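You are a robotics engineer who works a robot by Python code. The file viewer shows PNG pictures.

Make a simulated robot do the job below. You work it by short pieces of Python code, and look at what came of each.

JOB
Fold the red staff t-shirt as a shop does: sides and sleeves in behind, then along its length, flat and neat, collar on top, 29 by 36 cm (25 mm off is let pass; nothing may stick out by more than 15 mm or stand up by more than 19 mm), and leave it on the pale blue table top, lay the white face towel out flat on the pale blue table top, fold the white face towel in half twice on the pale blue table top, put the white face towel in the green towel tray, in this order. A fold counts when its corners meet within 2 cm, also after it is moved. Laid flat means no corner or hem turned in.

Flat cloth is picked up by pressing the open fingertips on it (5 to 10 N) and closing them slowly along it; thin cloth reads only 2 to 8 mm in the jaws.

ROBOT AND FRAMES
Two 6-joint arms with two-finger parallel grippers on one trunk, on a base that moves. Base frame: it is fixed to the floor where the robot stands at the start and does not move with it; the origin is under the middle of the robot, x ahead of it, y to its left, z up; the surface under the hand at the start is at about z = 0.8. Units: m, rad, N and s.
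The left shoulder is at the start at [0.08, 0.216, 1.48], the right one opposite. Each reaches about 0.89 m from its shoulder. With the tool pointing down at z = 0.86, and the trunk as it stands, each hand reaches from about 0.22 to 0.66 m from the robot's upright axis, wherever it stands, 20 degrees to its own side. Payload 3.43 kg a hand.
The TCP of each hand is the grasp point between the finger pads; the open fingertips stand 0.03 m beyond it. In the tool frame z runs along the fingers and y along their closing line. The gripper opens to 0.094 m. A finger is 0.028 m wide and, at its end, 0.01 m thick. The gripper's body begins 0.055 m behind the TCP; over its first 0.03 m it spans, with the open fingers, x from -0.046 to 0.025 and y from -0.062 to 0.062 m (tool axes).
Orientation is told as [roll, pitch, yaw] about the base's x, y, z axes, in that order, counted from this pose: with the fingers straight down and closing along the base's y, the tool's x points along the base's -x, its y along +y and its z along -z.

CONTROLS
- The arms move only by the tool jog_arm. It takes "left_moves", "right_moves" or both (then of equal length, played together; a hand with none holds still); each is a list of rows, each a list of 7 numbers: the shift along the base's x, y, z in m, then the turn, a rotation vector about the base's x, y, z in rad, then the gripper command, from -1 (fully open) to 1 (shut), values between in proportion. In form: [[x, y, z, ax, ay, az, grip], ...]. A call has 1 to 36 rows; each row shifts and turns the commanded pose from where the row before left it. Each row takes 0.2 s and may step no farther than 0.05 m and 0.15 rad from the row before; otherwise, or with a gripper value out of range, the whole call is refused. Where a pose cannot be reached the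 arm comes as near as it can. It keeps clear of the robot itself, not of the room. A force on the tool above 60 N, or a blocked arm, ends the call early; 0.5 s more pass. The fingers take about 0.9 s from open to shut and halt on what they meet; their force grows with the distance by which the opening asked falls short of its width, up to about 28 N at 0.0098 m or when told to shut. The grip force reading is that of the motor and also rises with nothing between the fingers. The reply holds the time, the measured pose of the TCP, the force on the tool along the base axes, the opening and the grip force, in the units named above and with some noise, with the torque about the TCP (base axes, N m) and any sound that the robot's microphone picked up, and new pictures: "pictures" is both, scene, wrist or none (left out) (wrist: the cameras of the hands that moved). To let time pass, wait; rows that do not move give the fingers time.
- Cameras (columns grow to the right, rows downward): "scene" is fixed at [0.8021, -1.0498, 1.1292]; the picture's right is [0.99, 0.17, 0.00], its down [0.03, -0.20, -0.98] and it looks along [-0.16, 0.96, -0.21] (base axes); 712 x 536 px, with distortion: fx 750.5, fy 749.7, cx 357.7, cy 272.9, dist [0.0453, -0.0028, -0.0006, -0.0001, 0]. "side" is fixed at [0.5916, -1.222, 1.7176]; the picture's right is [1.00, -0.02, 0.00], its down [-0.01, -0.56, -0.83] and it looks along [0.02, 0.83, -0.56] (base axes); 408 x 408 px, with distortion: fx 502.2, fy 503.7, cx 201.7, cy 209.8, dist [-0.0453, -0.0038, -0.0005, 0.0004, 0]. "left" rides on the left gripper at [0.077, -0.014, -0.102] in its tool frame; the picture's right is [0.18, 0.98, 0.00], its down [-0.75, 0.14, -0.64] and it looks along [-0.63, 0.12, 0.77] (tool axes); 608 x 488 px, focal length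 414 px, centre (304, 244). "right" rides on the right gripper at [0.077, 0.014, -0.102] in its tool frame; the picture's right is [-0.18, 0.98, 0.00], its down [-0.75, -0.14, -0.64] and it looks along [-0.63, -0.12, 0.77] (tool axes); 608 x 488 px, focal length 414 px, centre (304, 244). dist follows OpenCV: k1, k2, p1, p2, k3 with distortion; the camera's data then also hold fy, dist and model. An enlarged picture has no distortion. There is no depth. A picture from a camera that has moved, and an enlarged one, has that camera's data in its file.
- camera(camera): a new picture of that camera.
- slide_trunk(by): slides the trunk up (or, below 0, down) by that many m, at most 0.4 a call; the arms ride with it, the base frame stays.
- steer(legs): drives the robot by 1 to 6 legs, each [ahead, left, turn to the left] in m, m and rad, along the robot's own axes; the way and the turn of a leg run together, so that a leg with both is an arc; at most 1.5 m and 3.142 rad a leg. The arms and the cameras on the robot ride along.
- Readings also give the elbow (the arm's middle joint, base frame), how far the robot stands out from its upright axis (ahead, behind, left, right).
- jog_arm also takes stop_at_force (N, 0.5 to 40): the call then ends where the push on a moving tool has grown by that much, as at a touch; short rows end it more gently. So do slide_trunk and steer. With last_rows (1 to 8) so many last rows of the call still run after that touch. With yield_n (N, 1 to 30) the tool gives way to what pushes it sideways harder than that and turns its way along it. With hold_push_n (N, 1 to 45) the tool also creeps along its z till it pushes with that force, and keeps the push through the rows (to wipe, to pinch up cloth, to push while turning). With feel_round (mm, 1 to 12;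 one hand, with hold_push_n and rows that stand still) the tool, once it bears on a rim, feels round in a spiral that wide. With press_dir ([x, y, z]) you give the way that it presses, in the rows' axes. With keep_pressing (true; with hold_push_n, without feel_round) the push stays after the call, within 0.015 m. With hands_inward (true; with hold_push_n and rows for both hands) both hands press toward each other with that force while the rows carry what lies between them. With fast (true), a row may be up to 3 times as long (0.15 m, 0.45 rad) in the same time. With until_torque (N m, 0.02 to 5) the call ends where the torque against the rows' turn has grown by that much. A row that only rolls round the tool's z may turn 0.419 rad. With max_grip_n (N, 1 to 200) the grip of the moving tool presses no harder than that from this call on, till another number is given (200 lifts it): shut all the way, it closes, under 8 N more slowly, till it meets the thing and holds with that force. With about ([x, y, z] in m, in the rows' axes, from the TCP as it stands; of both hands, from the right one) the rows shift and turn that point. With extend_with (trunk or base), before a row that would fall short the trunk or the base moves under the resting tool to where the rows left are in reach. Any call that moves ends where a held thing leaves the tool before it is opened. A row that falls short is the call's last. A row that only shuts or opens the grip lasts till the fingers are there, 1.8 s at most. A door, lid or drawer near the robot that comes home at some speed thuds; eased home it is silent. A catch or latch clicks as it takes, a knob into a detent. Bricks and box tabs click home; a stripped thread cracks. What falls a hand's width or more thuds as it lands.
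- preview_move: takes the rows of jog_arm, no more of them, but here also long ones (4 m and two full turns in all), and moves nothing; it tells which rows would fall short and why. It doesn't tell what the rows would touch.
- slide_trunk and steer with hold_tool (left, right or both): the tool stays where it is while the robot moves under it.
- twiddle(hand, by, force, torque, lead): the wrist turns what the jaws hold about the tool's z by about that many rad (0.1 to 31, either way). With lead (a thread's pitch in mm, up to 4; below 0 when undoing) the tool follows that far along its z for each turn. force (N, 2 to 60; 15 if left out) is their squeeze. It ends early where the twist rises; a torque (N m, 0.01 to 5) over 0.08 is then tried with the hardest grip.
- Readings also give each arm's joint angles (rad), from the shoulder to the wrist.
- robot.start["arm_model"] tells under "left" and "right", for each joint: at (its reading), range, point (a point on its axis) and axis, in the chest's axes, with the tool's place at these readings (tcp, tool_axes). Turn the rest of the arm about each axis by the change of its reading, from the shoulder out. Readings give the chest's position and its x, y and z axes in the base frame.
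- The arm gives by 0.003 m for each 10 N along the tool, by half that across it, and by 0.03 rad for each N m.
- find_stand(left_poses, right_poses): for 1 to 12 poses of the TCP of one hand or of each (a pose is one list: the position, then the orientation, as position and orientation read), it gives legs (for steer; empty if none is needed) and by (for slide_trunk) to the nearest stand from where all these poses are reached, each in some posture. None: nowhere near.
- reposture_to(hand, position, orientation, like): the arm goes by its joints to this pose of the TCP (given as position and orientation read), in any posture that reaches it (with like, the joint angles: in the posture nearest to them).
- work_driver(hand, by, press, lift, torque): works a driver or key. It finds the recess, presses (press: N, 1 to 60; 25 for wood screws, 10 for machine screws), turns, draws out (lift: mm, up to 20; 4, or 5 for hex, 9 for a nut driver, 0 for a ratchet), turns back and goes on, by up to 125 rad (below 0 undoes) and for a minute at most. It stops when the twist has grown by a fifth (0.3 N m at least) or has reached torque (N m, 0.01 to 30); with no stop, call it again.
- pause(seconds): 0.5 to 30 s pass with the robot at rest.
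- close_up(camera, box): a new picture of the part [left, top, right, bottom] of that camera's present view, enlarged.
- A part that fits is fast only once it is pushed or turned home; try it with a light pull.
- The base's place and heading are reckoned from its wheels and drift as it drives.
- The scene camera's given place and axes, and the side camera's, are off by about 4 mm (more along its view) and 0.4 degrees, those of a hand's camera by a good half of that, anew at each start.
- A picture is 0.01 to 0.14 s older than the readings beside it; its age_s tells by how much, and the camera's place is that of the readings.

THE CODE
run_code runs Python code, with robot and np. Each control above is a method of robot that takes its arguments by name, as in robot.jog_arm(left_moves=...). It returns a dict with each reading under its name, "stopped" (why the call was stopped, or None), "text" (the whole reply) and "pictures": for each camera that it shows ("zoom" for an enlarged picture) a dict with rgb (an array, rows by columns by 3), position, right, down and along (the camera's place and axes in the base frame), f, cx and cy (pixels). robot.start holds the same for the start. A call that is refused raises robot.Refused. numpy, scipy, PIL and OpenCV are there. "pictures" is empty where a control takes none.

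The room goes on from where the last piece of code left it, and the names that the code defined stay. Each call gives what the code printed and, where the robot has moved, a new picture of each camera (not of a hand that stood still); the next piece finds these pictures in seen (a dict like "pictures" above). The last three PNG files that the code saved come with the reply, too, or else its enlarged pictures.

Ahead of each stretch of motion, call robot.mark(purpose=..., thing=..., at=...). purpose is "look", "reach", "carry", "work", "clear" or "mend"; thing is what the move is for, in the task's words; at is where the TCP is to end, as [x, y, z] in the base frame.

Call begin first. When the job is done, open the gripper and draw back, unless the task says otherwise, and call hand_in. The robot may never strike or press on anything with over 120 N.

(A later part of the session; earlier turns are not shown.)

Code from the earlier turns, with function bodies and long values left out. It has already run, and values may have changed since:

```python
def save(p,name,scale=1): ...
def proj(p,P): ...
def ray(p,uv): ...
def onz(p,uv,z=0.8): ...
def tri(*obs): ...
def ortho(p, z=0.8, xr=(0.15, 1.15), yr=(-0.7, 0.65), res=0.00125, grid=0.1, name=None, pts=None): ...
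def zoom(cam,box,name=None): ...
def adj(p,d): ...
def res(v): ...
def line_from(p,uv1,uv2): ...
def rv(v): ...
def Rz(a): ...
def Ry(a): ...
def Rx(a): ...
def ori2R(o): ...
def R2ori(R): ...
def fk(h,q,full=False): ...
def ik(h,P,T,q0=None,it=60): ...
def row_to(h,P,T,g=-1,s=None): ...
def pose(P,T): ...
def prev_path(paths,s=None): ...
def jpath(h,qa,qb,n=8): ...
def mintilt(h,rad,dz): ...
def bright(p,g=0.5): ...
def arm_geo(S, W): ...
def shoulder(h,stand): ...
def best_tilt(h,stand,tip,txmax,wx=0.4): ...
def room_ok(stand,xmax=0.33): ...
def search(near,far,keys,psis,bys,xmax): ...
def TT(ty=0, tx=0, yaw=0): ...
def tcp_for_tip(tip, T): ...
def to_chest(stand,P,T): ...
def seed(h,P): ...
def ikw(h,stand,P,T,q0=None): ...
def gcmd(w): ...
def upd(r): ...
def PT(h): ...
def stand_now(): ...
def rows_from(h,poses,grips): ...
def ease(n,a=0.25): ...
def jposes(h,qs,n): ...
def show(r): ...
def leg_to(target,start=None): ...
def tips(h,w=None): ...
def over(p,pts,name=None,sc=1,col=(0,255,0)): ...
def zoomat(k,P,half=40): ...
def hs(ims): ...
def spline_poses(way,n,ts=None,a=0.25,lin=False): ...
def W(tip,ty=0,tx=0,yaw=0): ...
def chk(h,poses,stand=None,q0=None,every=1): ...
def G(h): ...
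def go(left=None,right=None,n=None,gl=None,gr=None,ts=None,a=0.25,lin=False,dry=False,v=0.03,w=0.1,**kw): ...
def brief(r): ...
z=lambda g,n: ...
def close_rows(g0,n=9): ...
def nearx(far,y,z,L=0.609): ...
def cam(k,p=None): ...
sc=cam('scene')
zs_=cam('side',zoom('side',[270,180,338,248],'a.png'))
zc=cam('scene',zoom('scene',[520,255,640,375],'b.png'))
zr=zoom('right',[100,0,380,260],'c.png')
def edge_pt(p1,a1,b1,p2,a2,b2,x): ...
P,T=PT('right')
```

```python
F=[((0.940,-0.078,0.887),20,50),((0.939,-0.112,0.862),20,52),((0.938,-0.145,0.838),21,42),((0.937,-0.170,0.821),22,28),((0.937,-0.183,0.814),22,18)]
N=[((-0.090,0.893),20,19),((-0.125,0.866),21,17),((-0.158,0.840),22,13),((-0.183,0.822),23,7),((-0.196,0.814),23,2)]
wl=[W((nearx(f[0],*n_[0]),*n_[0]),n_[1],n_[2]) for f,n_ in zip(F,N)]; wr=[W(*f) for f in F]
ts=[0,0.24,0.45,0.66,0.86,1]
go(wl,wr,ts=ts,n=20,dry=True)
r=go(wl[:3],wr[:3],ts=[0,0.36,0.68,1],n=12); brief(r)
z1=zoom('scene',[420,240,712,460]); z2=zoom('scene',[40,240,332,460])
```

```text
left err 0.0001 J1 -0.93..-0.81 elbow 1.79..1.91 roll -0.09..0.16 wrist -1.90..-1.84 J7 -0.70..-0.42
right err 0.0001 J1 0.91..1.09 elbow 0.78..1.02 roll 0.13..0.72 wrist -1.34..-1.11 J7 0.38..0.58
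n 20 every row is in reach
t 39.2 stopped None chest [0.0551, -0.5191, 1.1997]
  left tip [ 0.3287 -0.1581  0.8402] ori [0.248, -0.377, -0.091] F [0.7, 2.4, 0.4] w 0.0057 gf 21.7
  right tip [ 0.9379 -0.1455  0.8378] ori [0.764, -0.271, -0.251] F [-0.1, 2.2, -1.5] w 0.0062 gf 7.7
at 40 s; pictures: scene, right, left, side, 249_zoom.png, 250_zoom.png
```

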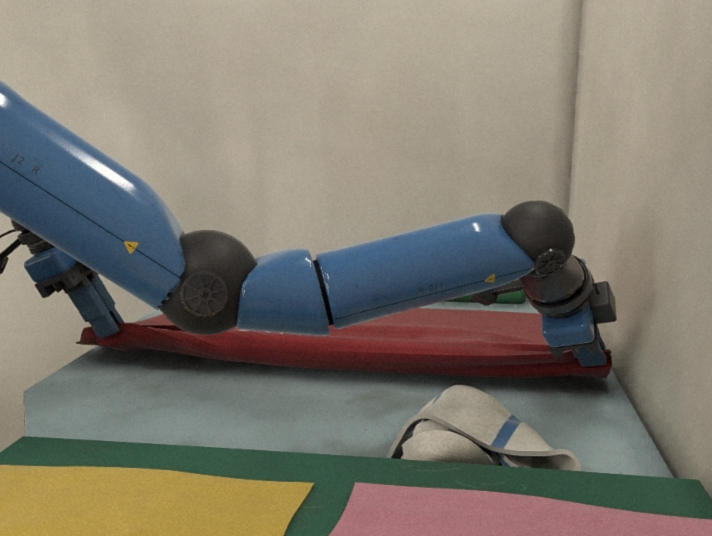

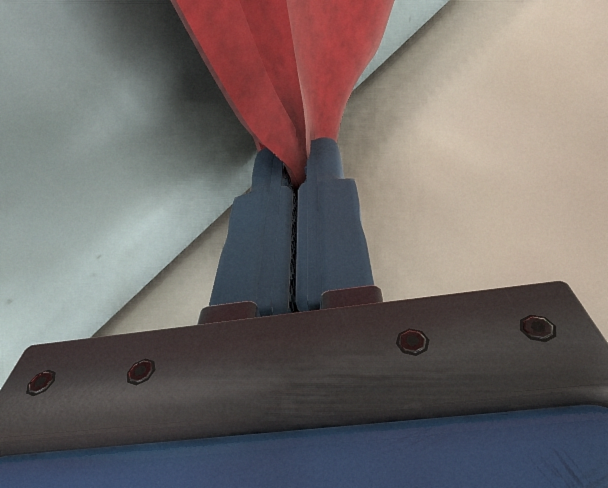

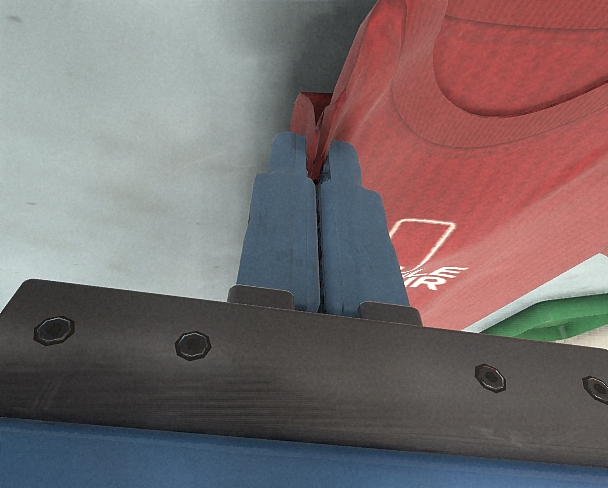

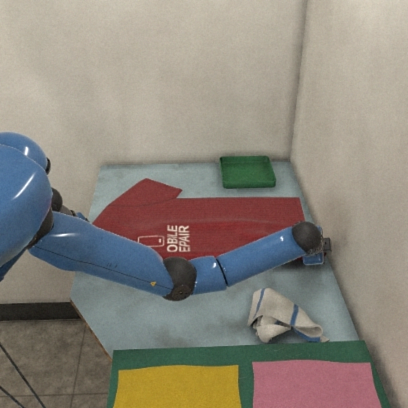

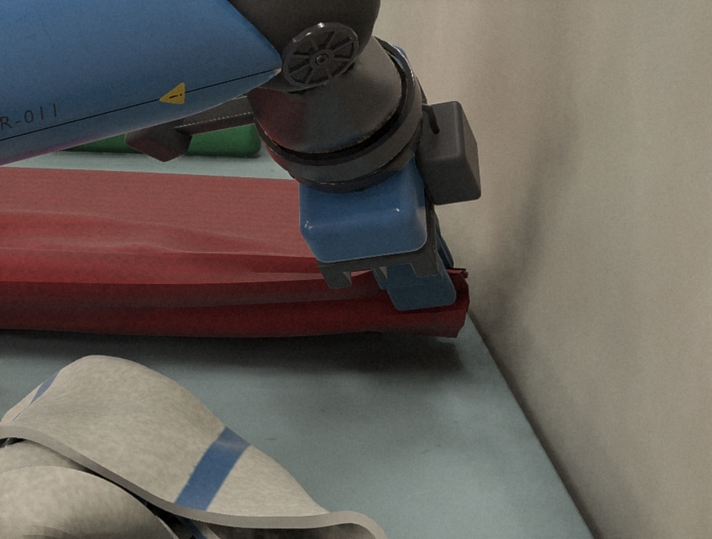

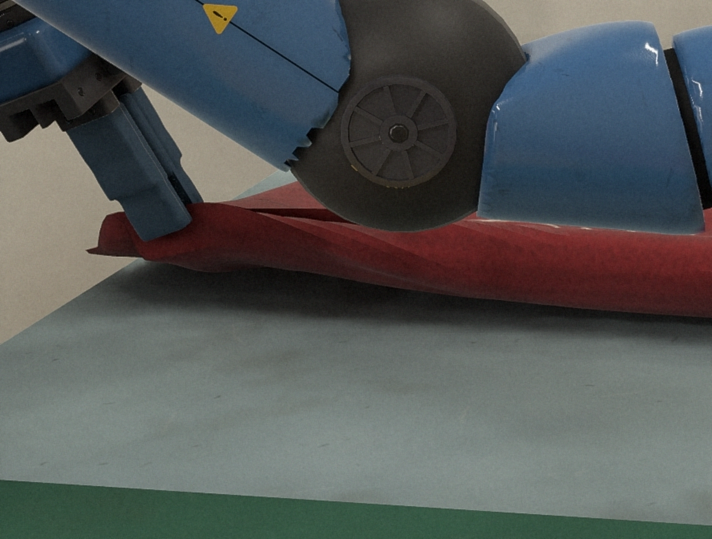

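```python
r=go(wl[3:],wr[3:],ts=[0,0.6,1],n=7); brief(r)
robot.mark(purpose='clear',thing='red staff t-shirt',at=[0.33,-0.15,0.90])
r=upd(robot.jog_arm(left_moves=z(gcmd(0.03),2),right_moves=z(gcmd(0.03),2))); GR={'left':gcmd(0.03),'right':gcmd(0.03)}; brief(r)
r=go([W((0.329,-0.197,0.835),23,0),W((0.335,-0.17,0.865),24,0)],[W((0.935,-0.188,0.838),22,12),W((0.925,-0.17,0.872),22,5)],n=7,gl=gcmd(0.06),gr=gcmd(0.06)); brief(r)
z1=zoom('scene',[420,240,712,460]); z2=zoom('scene',[40,240,332,460])
```

```text
t 41.5 stopped None chest [0.0549, -0.519, 1.1997]
  left tip [ 0.3275 -0.1955  0.8137] ori [0.035, -0.401, -0.014] F [1.5, 1.8, 2.0] w 0.0054 gf 20.4
  right tip [ 0.9371 -0.1825  0.8143] ori [0.34, -0.366, -0.127] F [-0.9, 2.3, -1.4] w 0.0059 gf 7.3
t 43.1 stopped None chest [0.055, -0.5191, 1.1997]
  left tip [ 0.3278 -0.1961  0.814 ] ori [0.035, -0.401, -0.014] F [0.2, -0.1, 1.2] w 0.0305 gf 0.1
  right tip [ 0.9374 -0.1824  0.8146] ori [0.34, -0.366, -0.127] F [0.0, 0.1, -3.0] w 0.03 gf 0.0
t 45.2 stopped None chest [0.0551, -0.5193, 1.1997]
  left tip [ 0.3348 -0.17    0.8646] ori [0.003, -0.415, -0.002] F [-2.1, -0.8, -0.4] w 0.0605 gf 0.1
  right tip [ 0.9248 -0.1709  0.8716] ori [0.092, -0.382, -0.037] F [0.1, 0.5, -2.4] w 0.0599 gf 0.1
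at 45 s; pictures: scene, right, left, side, 257_zoom.png, 258_zoom.png
```

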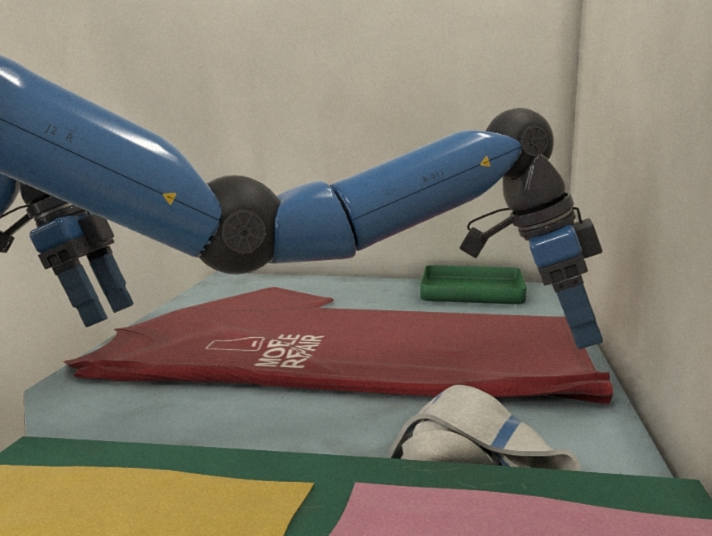

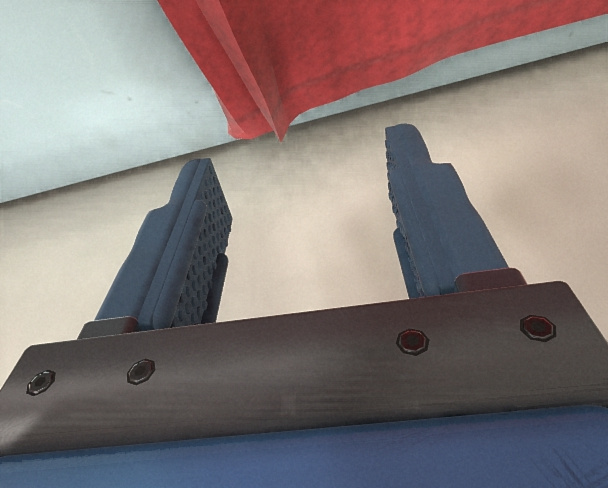

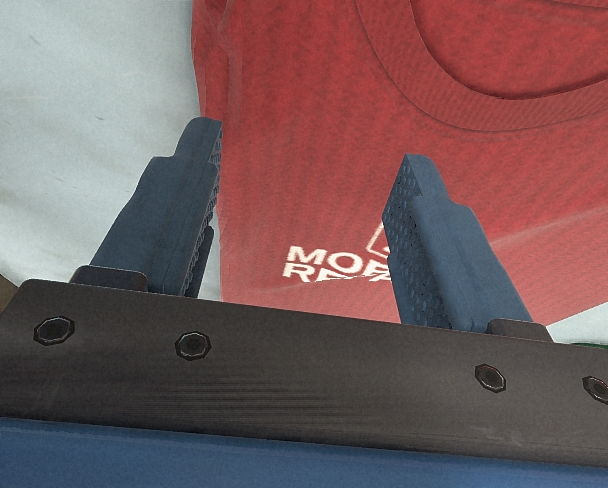

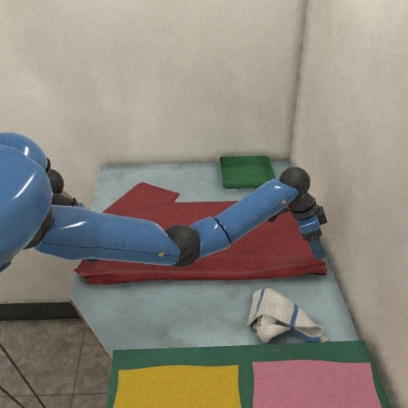

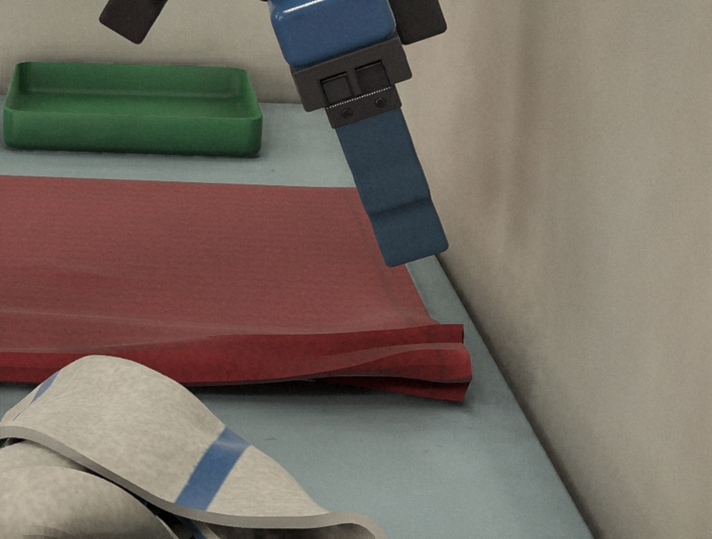

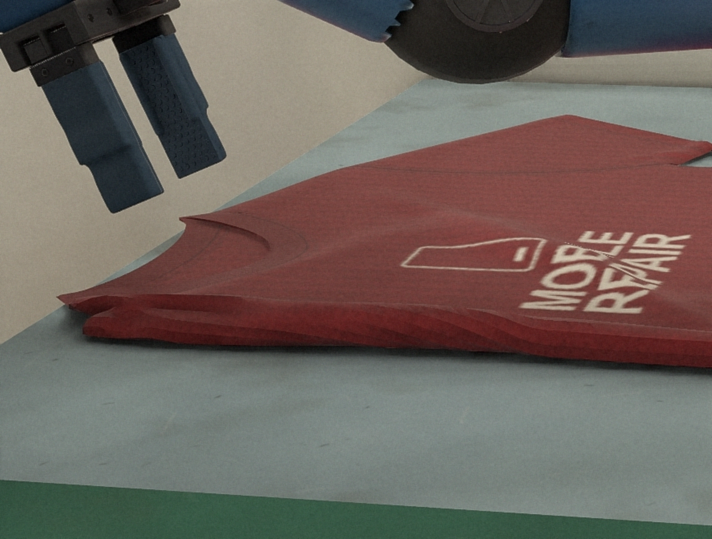

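```python
V2={k:dict(v) for k,v in seen.items()}
za=cam('side',zoom('side',[60,215,160,315])); zb=cam('side',zoom('side',[150,215,250,315])); zc=cam('side',zoom('side',[240,215,340,315]))
save(hs([za['rgb'],zb['rgb'],zc['rgb']]),'a.png',1.3)
zd=zoom('right',[140,0,420,200]); ze=zoom('left',[150,0,450,240]); save(hs([zd['rgb'],ze['rgb']]),'b.png')
zf=cam('scene',zoom('scene',[510,340,630,430])); zg=cam('scene',zoom('scene',[50,320,170,410])); zh=cam('scene',zoom('scene',[180,310,340,400]));  zi=cam('scene',zoom('scene',[320,310,480,410]))
save(np.vstack([hs([zf['rgb'],zg['rgb']]),hs([zh['rgb'],zi['rgb']])]),'c.png')
```

```text
at 45 s; pictures: a.png, b.png, c.png
```

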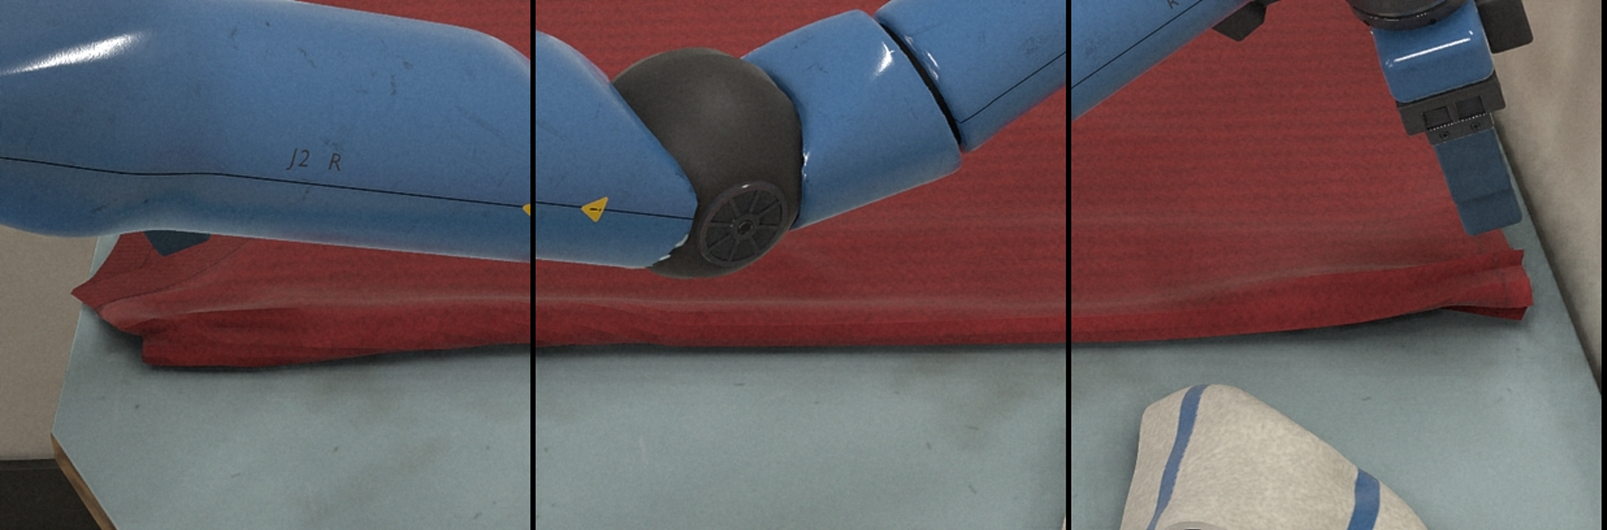

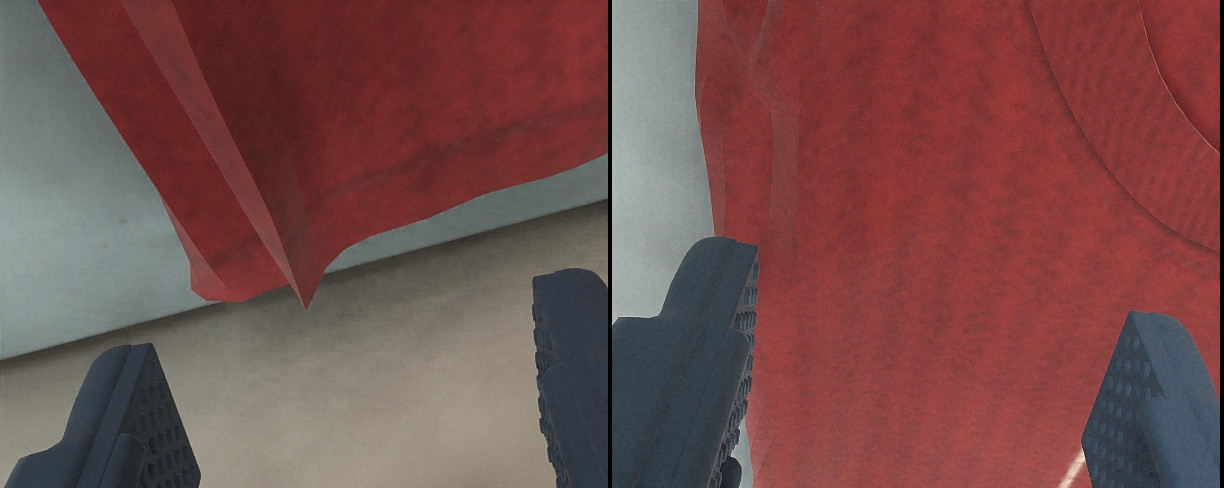

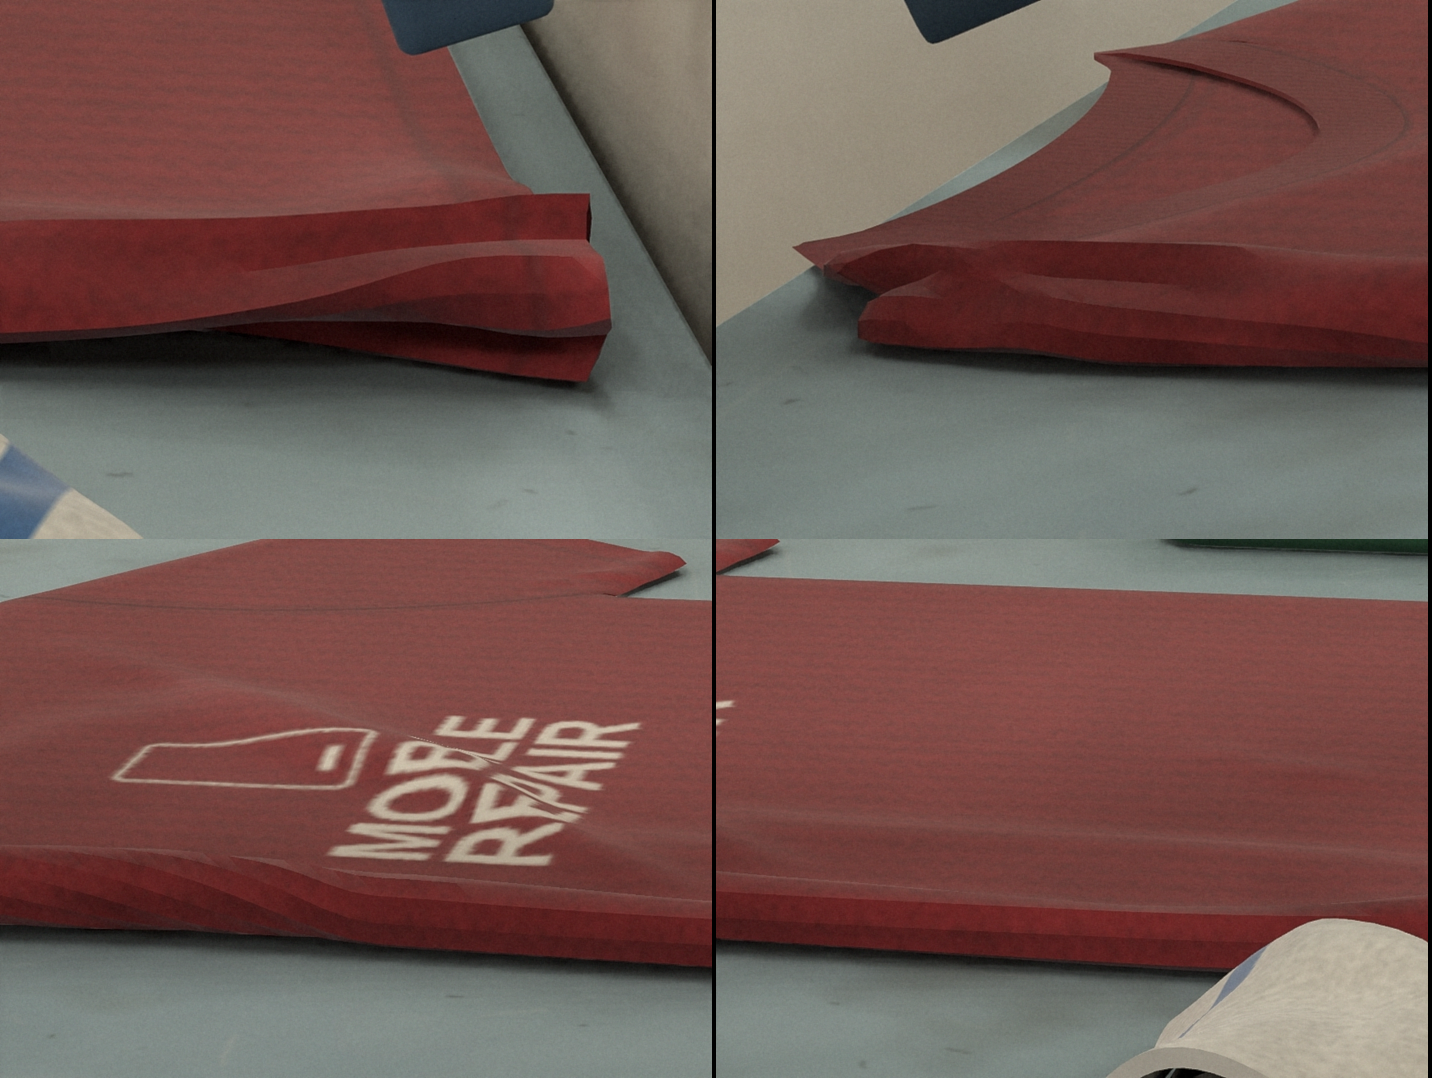

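```python
def sidez(u,v,off): return ((u-off)/1.3,v/1.3)
def pr_(n,*o):
    X,e=tri(*o); print(n,X.round(4),np.round(e,1)); return X
pr_('pleat top',(zf,(588,194)),(zc,sidez(1522,250,1071)),(zd,(306,309)))
pr_('lobe top',(zf,(590,241)),(zc,sidez(1523,266,1071)))
pr_('lobe outer',(zf,(611,326)),(zc,sidez(1532,303,1071)),(zd,(200,297)))
pr_('lower',(zf,(587,381)),(zc,sidez(1525,320,1071)))
pr_('neck R',(zg,(793-716,247)),(za,sidez(71,292,0)))
pr_('sh lobe',(zg,(859-716,338)),(za,sidez(143,360,0)))
pr_('sh lobe top',(zg,(861-716,308)),(za,sidez(141,335,0)))
# ridge line along the middle
for x in [0.62,0.7]:
    print('edge bottom',edge_pt(zi,(0,400),(480,432),zb,sidez(660,344,536),sidez(1060,343,536),x).round(3),'top',edge_pt(zi,(0,345),(480,372),zb,sidez(660,302,536),sidez(1060,300,536),x).round(3))
ortho(cam('scene'),z=0.803,xr=(0.2,1.02),yr=(-0.35,0.4),res=0.001,name='a.png',grid=0.05); ortho(cam('side'),z=0.803,xr=(0.2,1.02),yr=(-0.35,0.4),res=0.001,name='b.png',grid=0.05)
```

```text
pleat top [ 0.9527 -0.1806  0.8319] [3.9 1.5 2.5]
lobe top [ 0.9524 -0.1873  0.8255] [2.  0.6]
lobe outer [ 0.955  -0.205   0.8161] [8.6 0.5 8.7]
lower [ 0.9515 -0.2052  0.8041] [7. 2.]
neck R [ 0.2614 -0.1655  0.8026] [0.9 0.3]
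sh lobe [ 0.3079 -0.2194  0.8033] [1.2 0.4]
sh lobe top [ 0.3035 -0.2064  0.8064] [12.5  3.8]
edge bottom [ 0.62  -0.212  0.802] top [ 0.62  -0.187  0.809]
edge bottom [ 0.7   -0.214  0.803] top [ 0.7   -0.189  0.81 ]
at 45 s; pictures: a.png, b.png
```

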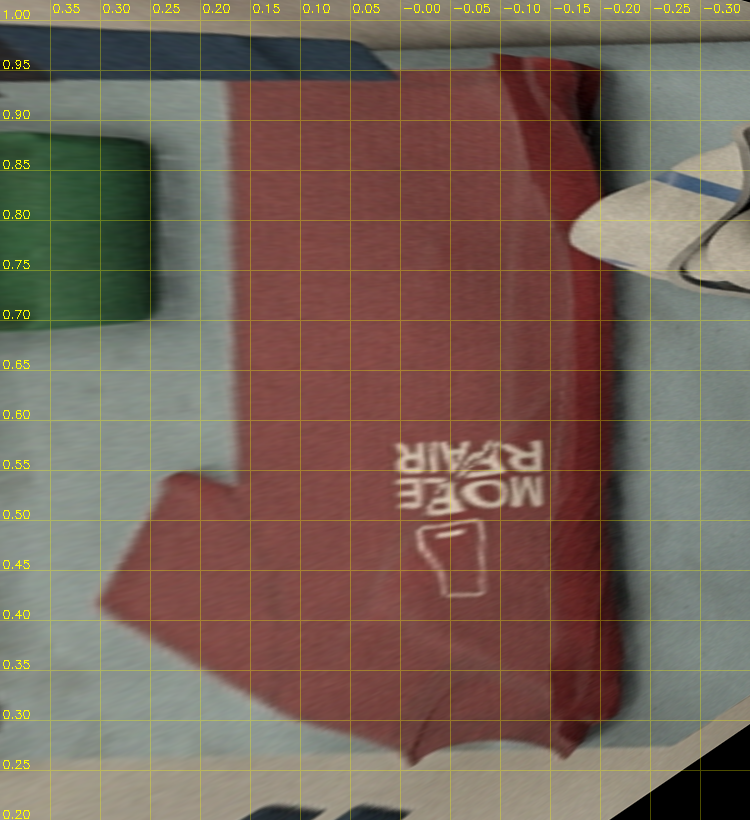

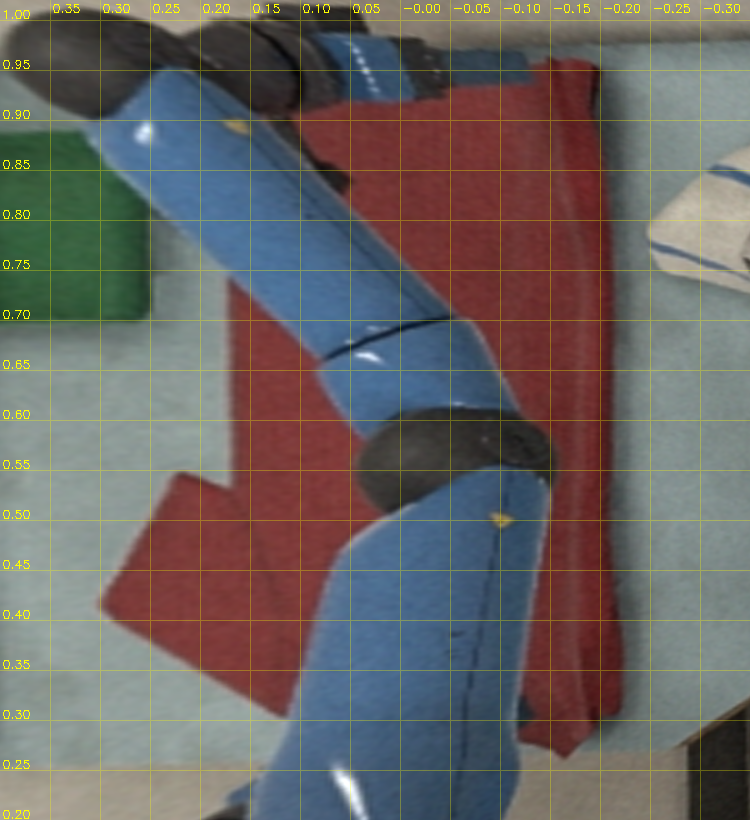

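```python
robot.mark(purpose='mend',thing='red staff t-shirt',at=[0.927,-0.187,0.844])
r=go(right=[W((0.934,-0.185,0.845),20,2),W((0.936,-0.187,0.8115),20,0)],gr=gcmd(0.048),n=7); brief(r)
z1=zoom('scene',[510,340,630,430]); z2=zoom('right',[140,40,460,296])
```

```text
t 47.0 stopped None chest [0.055, -0.519, 1.1997]
  left tip [ 0.3347 -0.1699  0.8645] ori [0.003, -0.415, -0.002] F [-2.1, -0.8, -0.4] w 0.0605 gf 0.0
  right tip [ 0.9356 -0.1862  0.8118] ori [0.0, -0.346, 0.003] F [0.3, 0.1, 0.4] w 0.0481 gf 0.1
at 47 s; pictures: scene, right, side, 271_zoom.png, 272_zoom.png
```

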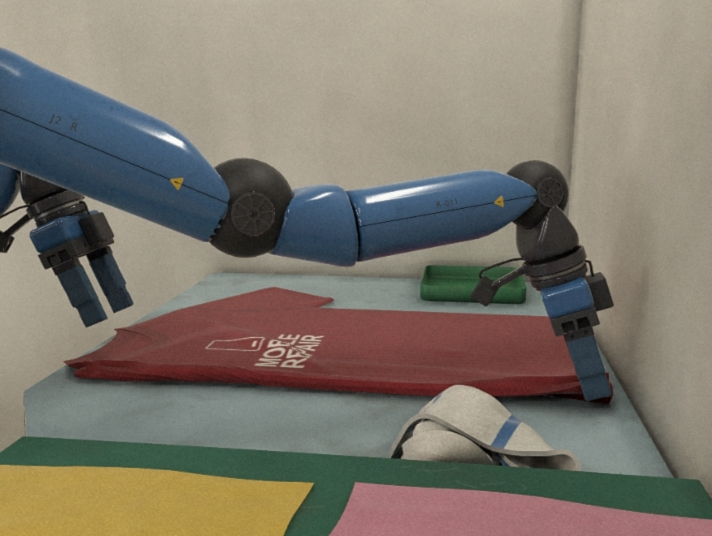

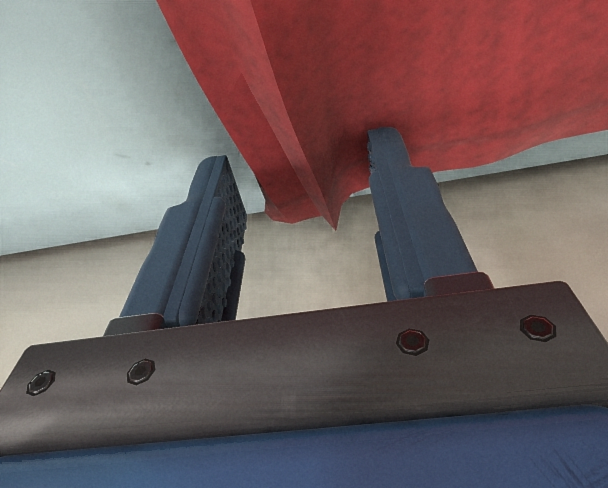

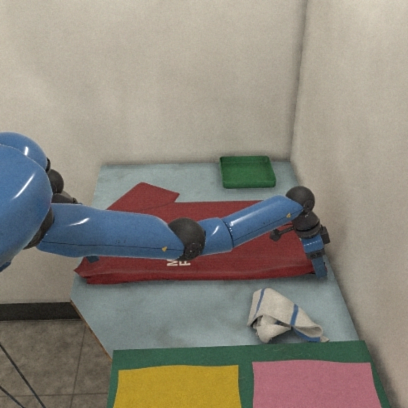

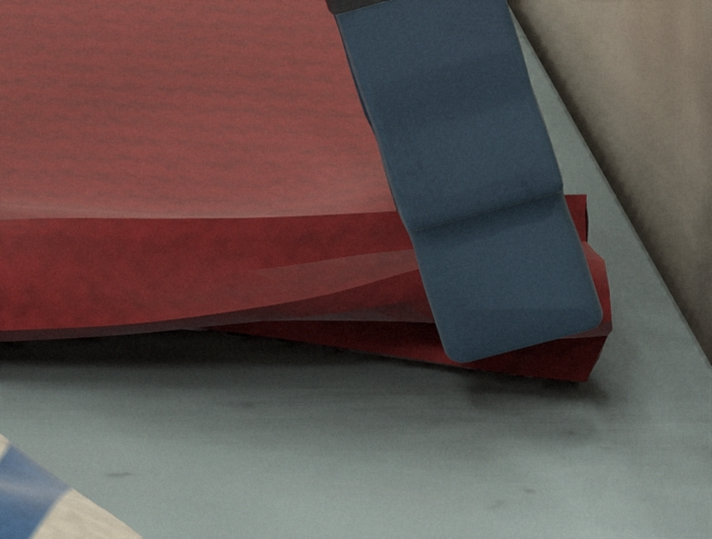

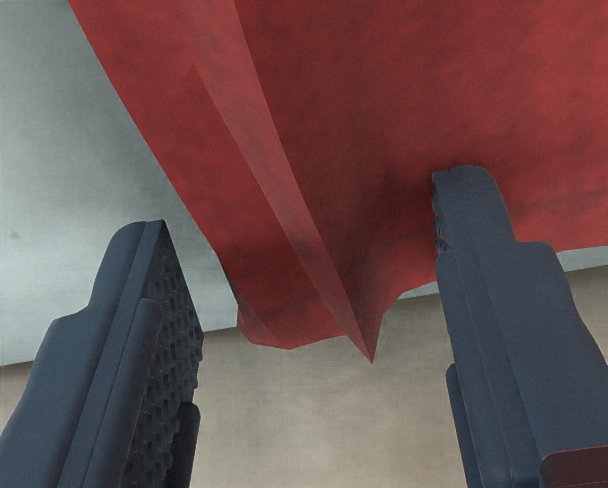

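```python
r=upd(robot.jog_arm(right_moves=[[0,0,0,0,0,0,0.6],[0,0,0,0,0,0,1.0],[0,0,0,0,0,0,1.0]])); GR['right']=1.0; brief(r)
wr=[W((0.934,-0.168,0.845),19,25),W((0.928,-0.138,0.885),15,70)]
go(right=wr,dry=True)
r=go(right=wr,w=0.12); brief(r); print(r['right_elbow'])
z1=zoom('scene',[420,240,712,460])
```

```text
t 53.6 stopped None chest [0.0548, -0.5191, 1.1997]
  left tip [ 0.3345 -0.1699  0.8646] ori [0.003, -0.415, -0.002] F [-2.0, -0.9, -0.2] w 0.0605 gf 0.0
  right tip [ 0.9354 -0.1861  0.8118] ori [0.0, -0.344, 0.004] F [0.1, 1.6, -1.2] w 0.0051 gf 28.1
right err 0.0001 J1 0.93..1.19 elbow 0.70..1.04 roll -0.15..1.15 wrist -1.42..-1.15 J7 0.19..0.47
n 22 every row is in reach
t 57.6 stopped None chest [0.055, -0.5192, 1.1997]
  left tip [ 0.3346 -0.17    0.8646] ori [0.003, -0.415, -0.002] F [-2.2, -0.6, -0.5] w 0.0605 gf 0.0
  right tip [ 0.9283 -0.1386  0.885 ] ori [1.237, -0.089, -0.255] F [0.3, -0.1, -1.9] w 0.0046 gf 28.2
[0.553, -0.419, 0.965]
at 58 s; pictures: scene, right, side, 278_zoom.png
```

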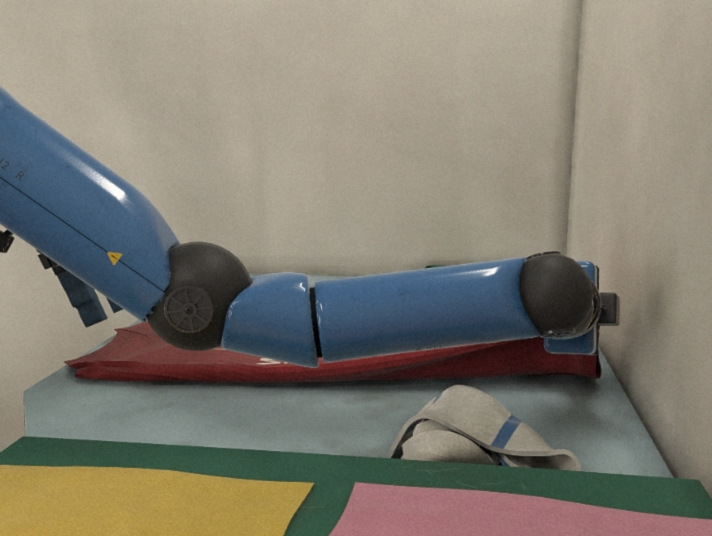

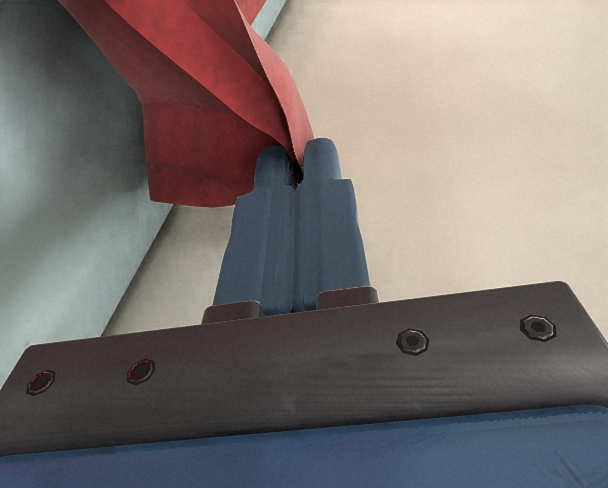

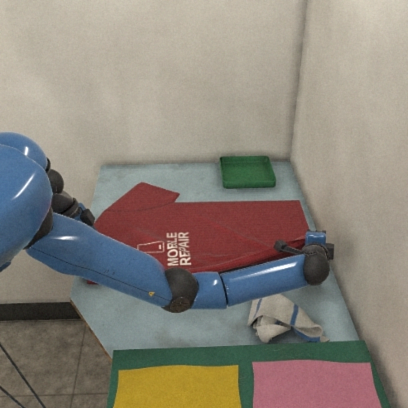

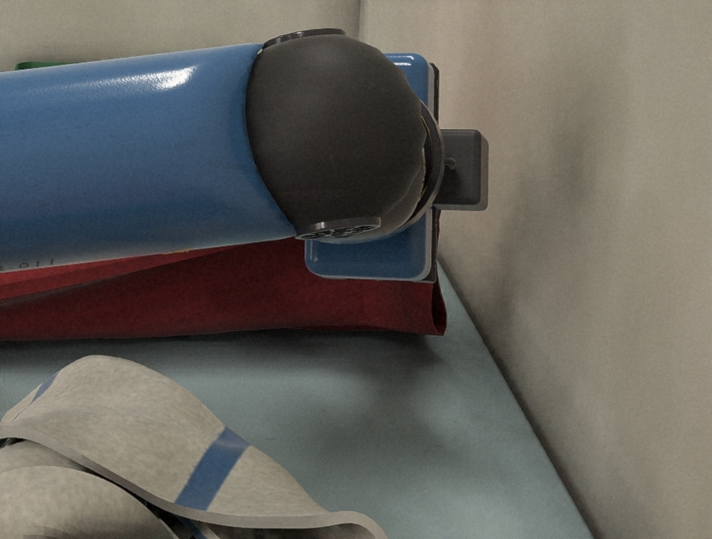

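```python
zc=cam('scene',zoom('scene',[520,310,640,400],'a.png')); zr=zoom('right',[60,0,360,240],'b.png')
sc=cam('scene')
pr_('corner',(sc,(598,377.5)),(seen['right'],(150,200)))
pr_('kink',(sc,(560,374)),(seen['right'],(142,100)))
```

```text
corner [ 0.9458 -0.1462  0.8134] [0.3 1.1]
kink [ 0.9082 -0.122   0.8108] [ 4.2 14.2]
at 59 s; pictures: a.png, b.png
```

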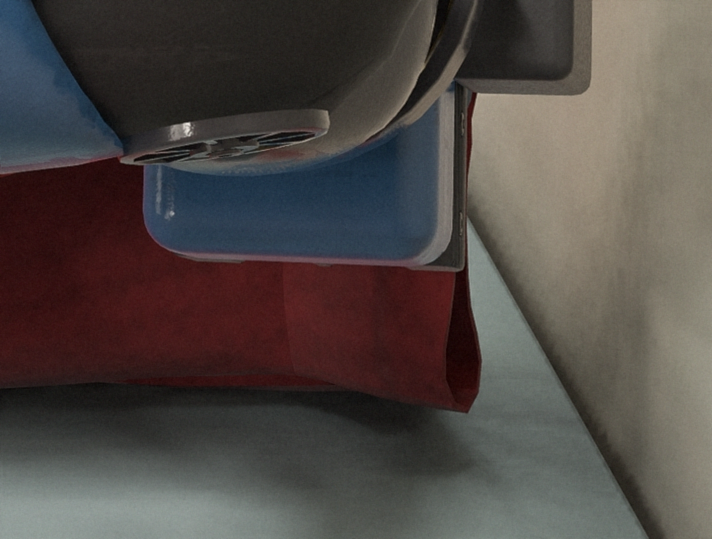

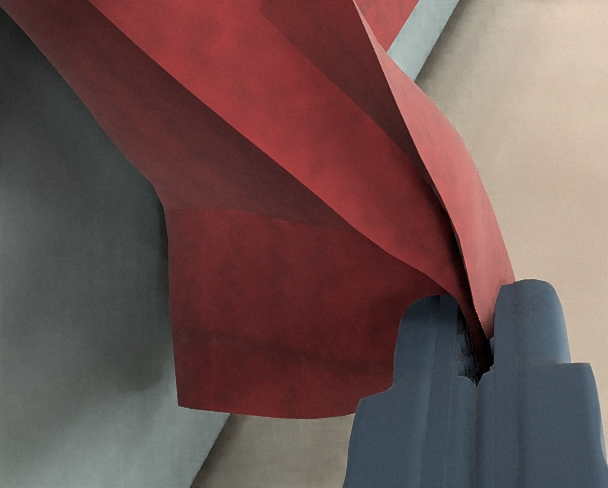

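```python
wr=[W((0.925,-0.105,0.884),15,78),W((0.926,-0.118,0.869),15,78),W((0.929,-0.152,0.856),15,70)]
go(right=wr,dry=True,n=14)
r=go(right=wr,n=14,ts=[0,0.35,0.6,1]); brief(r); print(r['right_elbow'])
zc=cam('scene',zoom('scene',[520,310,640,400],'a.png')); zr=zoom('right',[60,0,360,240],'b.png')
```

```text
right err 0.0001 J1 1.15..1.21 elbow 0.71..0.90 roll 1.17..1.37 wrist -1.14..-1.06 J7 -0.01..0.18
n 14 every row is in reach
t 61.9 stopped None chest [0.055, -0.5191, 1.1997]
  left tip [ 0.3347 -0.1699  0.8646] ori [0.003, -0.415, -0.002] F [-1.9, -0.8, -0.3] w 0.0605 gf 0.0
  right tip [ 0.9291 -0.1516  0.8562] ori [1.23, -0.082, -0.243] F [-1.0, 1.5, -4.5] w 0.0046 gf 27.8
[0.557, -0.425, 0.968]
at 62 s; pictures: scene, right, side, a.png, b.png
```

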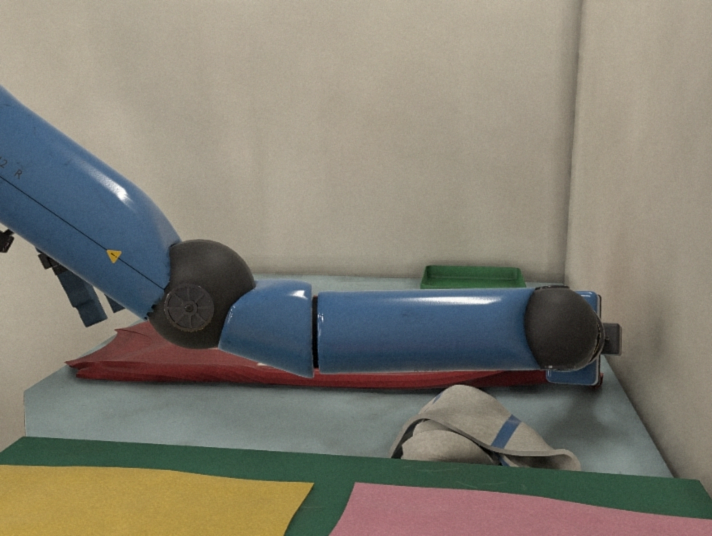

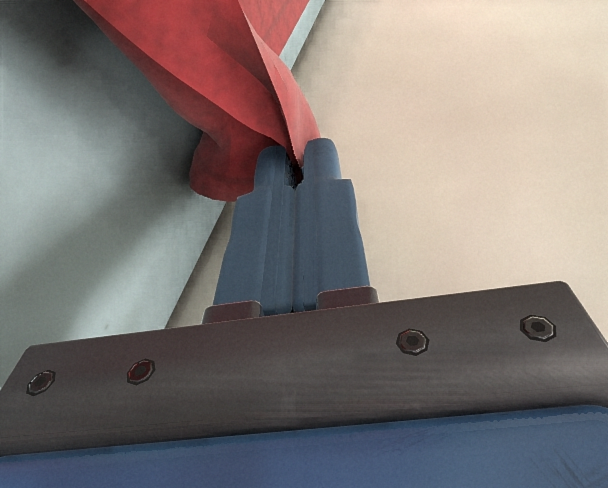

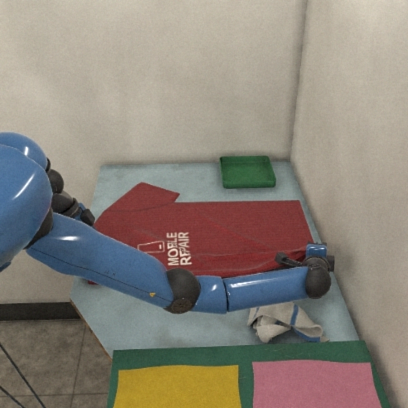

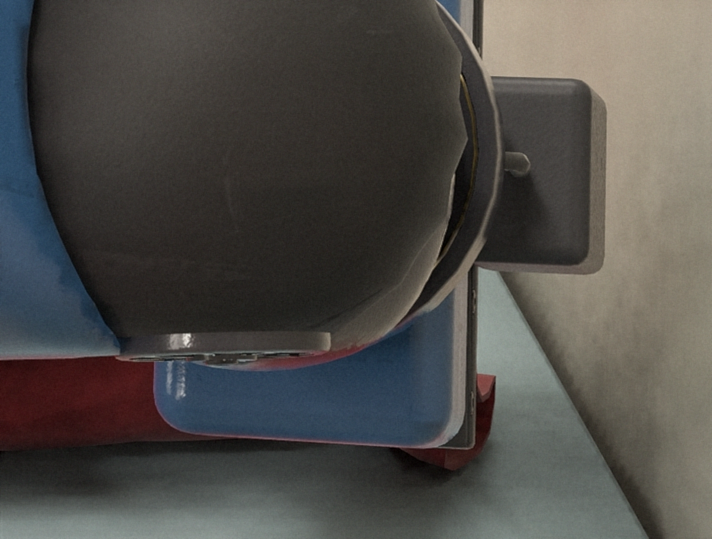

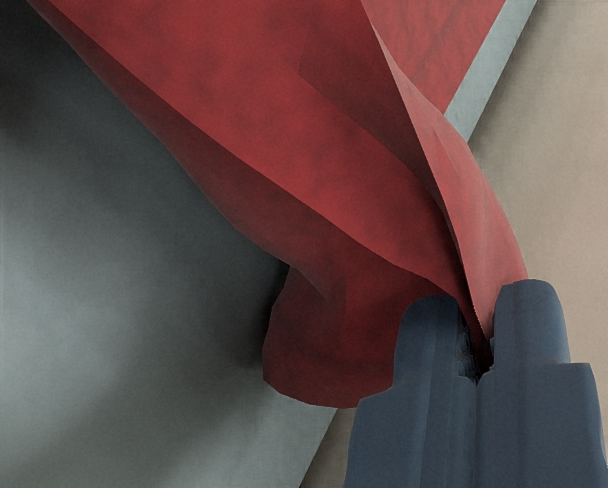

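```python
wr=[W((0.933,-0.180,0.840),15,62),W((0.936,-0.194,0.821),15,52)]
r=go(right=wr,n=8); brief(r)
zr=zoom('right',[100,0,400,240],'a.png')
```

```text
t 64.2 stopped None chest [0.055, -0.5192, 1.1997]
  left tip [ 0.3347 -0.17    0.8646] ori [0.003, -0.415, -0.002] F [-2.2, -0.7, -0.5] w 0.0605 gf 0.0
  right tip [ 0.9364 -0.1939  0.8212] ori [0.923, -0.164, -0.209] F [-0.8, 0.5, -0.3] w 0.0043 gf 27.9
at 64 s; pictures: scene, right, side, a.png
```

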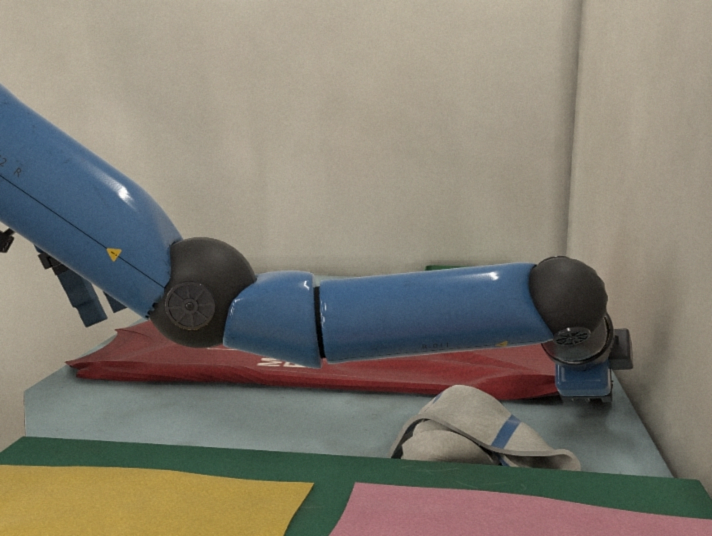

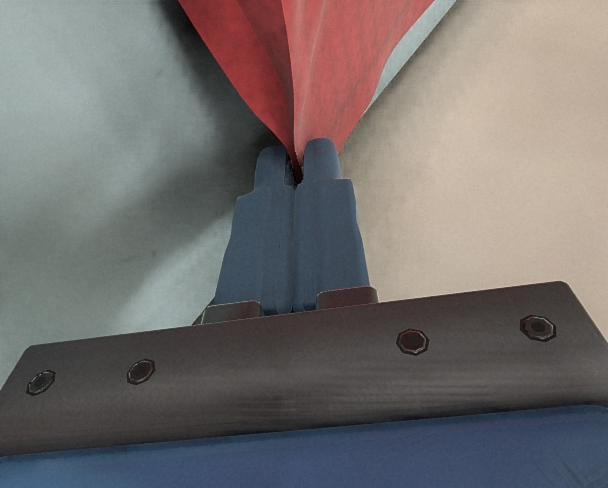

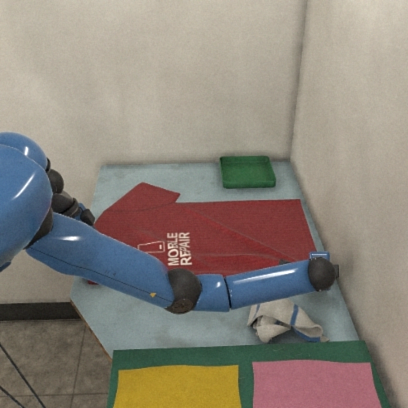

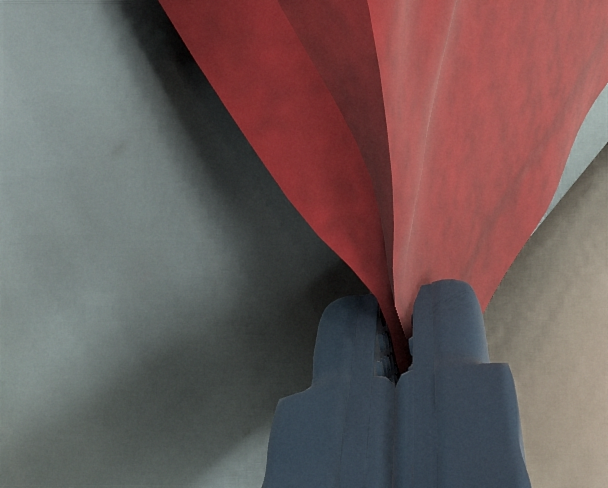

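```python
r=go(right=[W((0.942,-0.197,0.818),15,50)],n=3)
robot.mark(purpose='clear',thing='red staff t-shirt',at=[0.91,-0.22,0.91])
r=upd(robot.jog_arm(right_moves=z(gcmd(0.017),2))); GR['right']=gcmd(0.017)
r=go(right=[W((0.936,-0.222,0.834),15,50),W((0.922,-0.215,0.885),20,25)],ts=[0,0.4,1],n=9,gr=([0,0.4,1],[gcmd(0.017),gcmd(0.02),gcmd(0.04)])); brief(r)
zf=cam('scene',zoom('scene',[440,310,640,460],'a.png')); zc=cam('side',zoom('side',[220,180,340,300],'b.png'))
```

```text
t 73.4 stopped None chest [0.055, -0.5191, 1.1997]
  left tip [ 0.3346 -0.1699  0.8646] ori [0.003, -0.415, -0.002] F [-2.2, -0.6, -0.5] w 0.0605 gf 0.1
  right tip [ 0.9222 -0.2148  0.8863] ori [0.456, -0.316, -0.15] F [-0.7, 0.8, -4.1] w 0.0405 gf 0.1
at 73 s; pictures: scene, right, side, a.png, b.png
```

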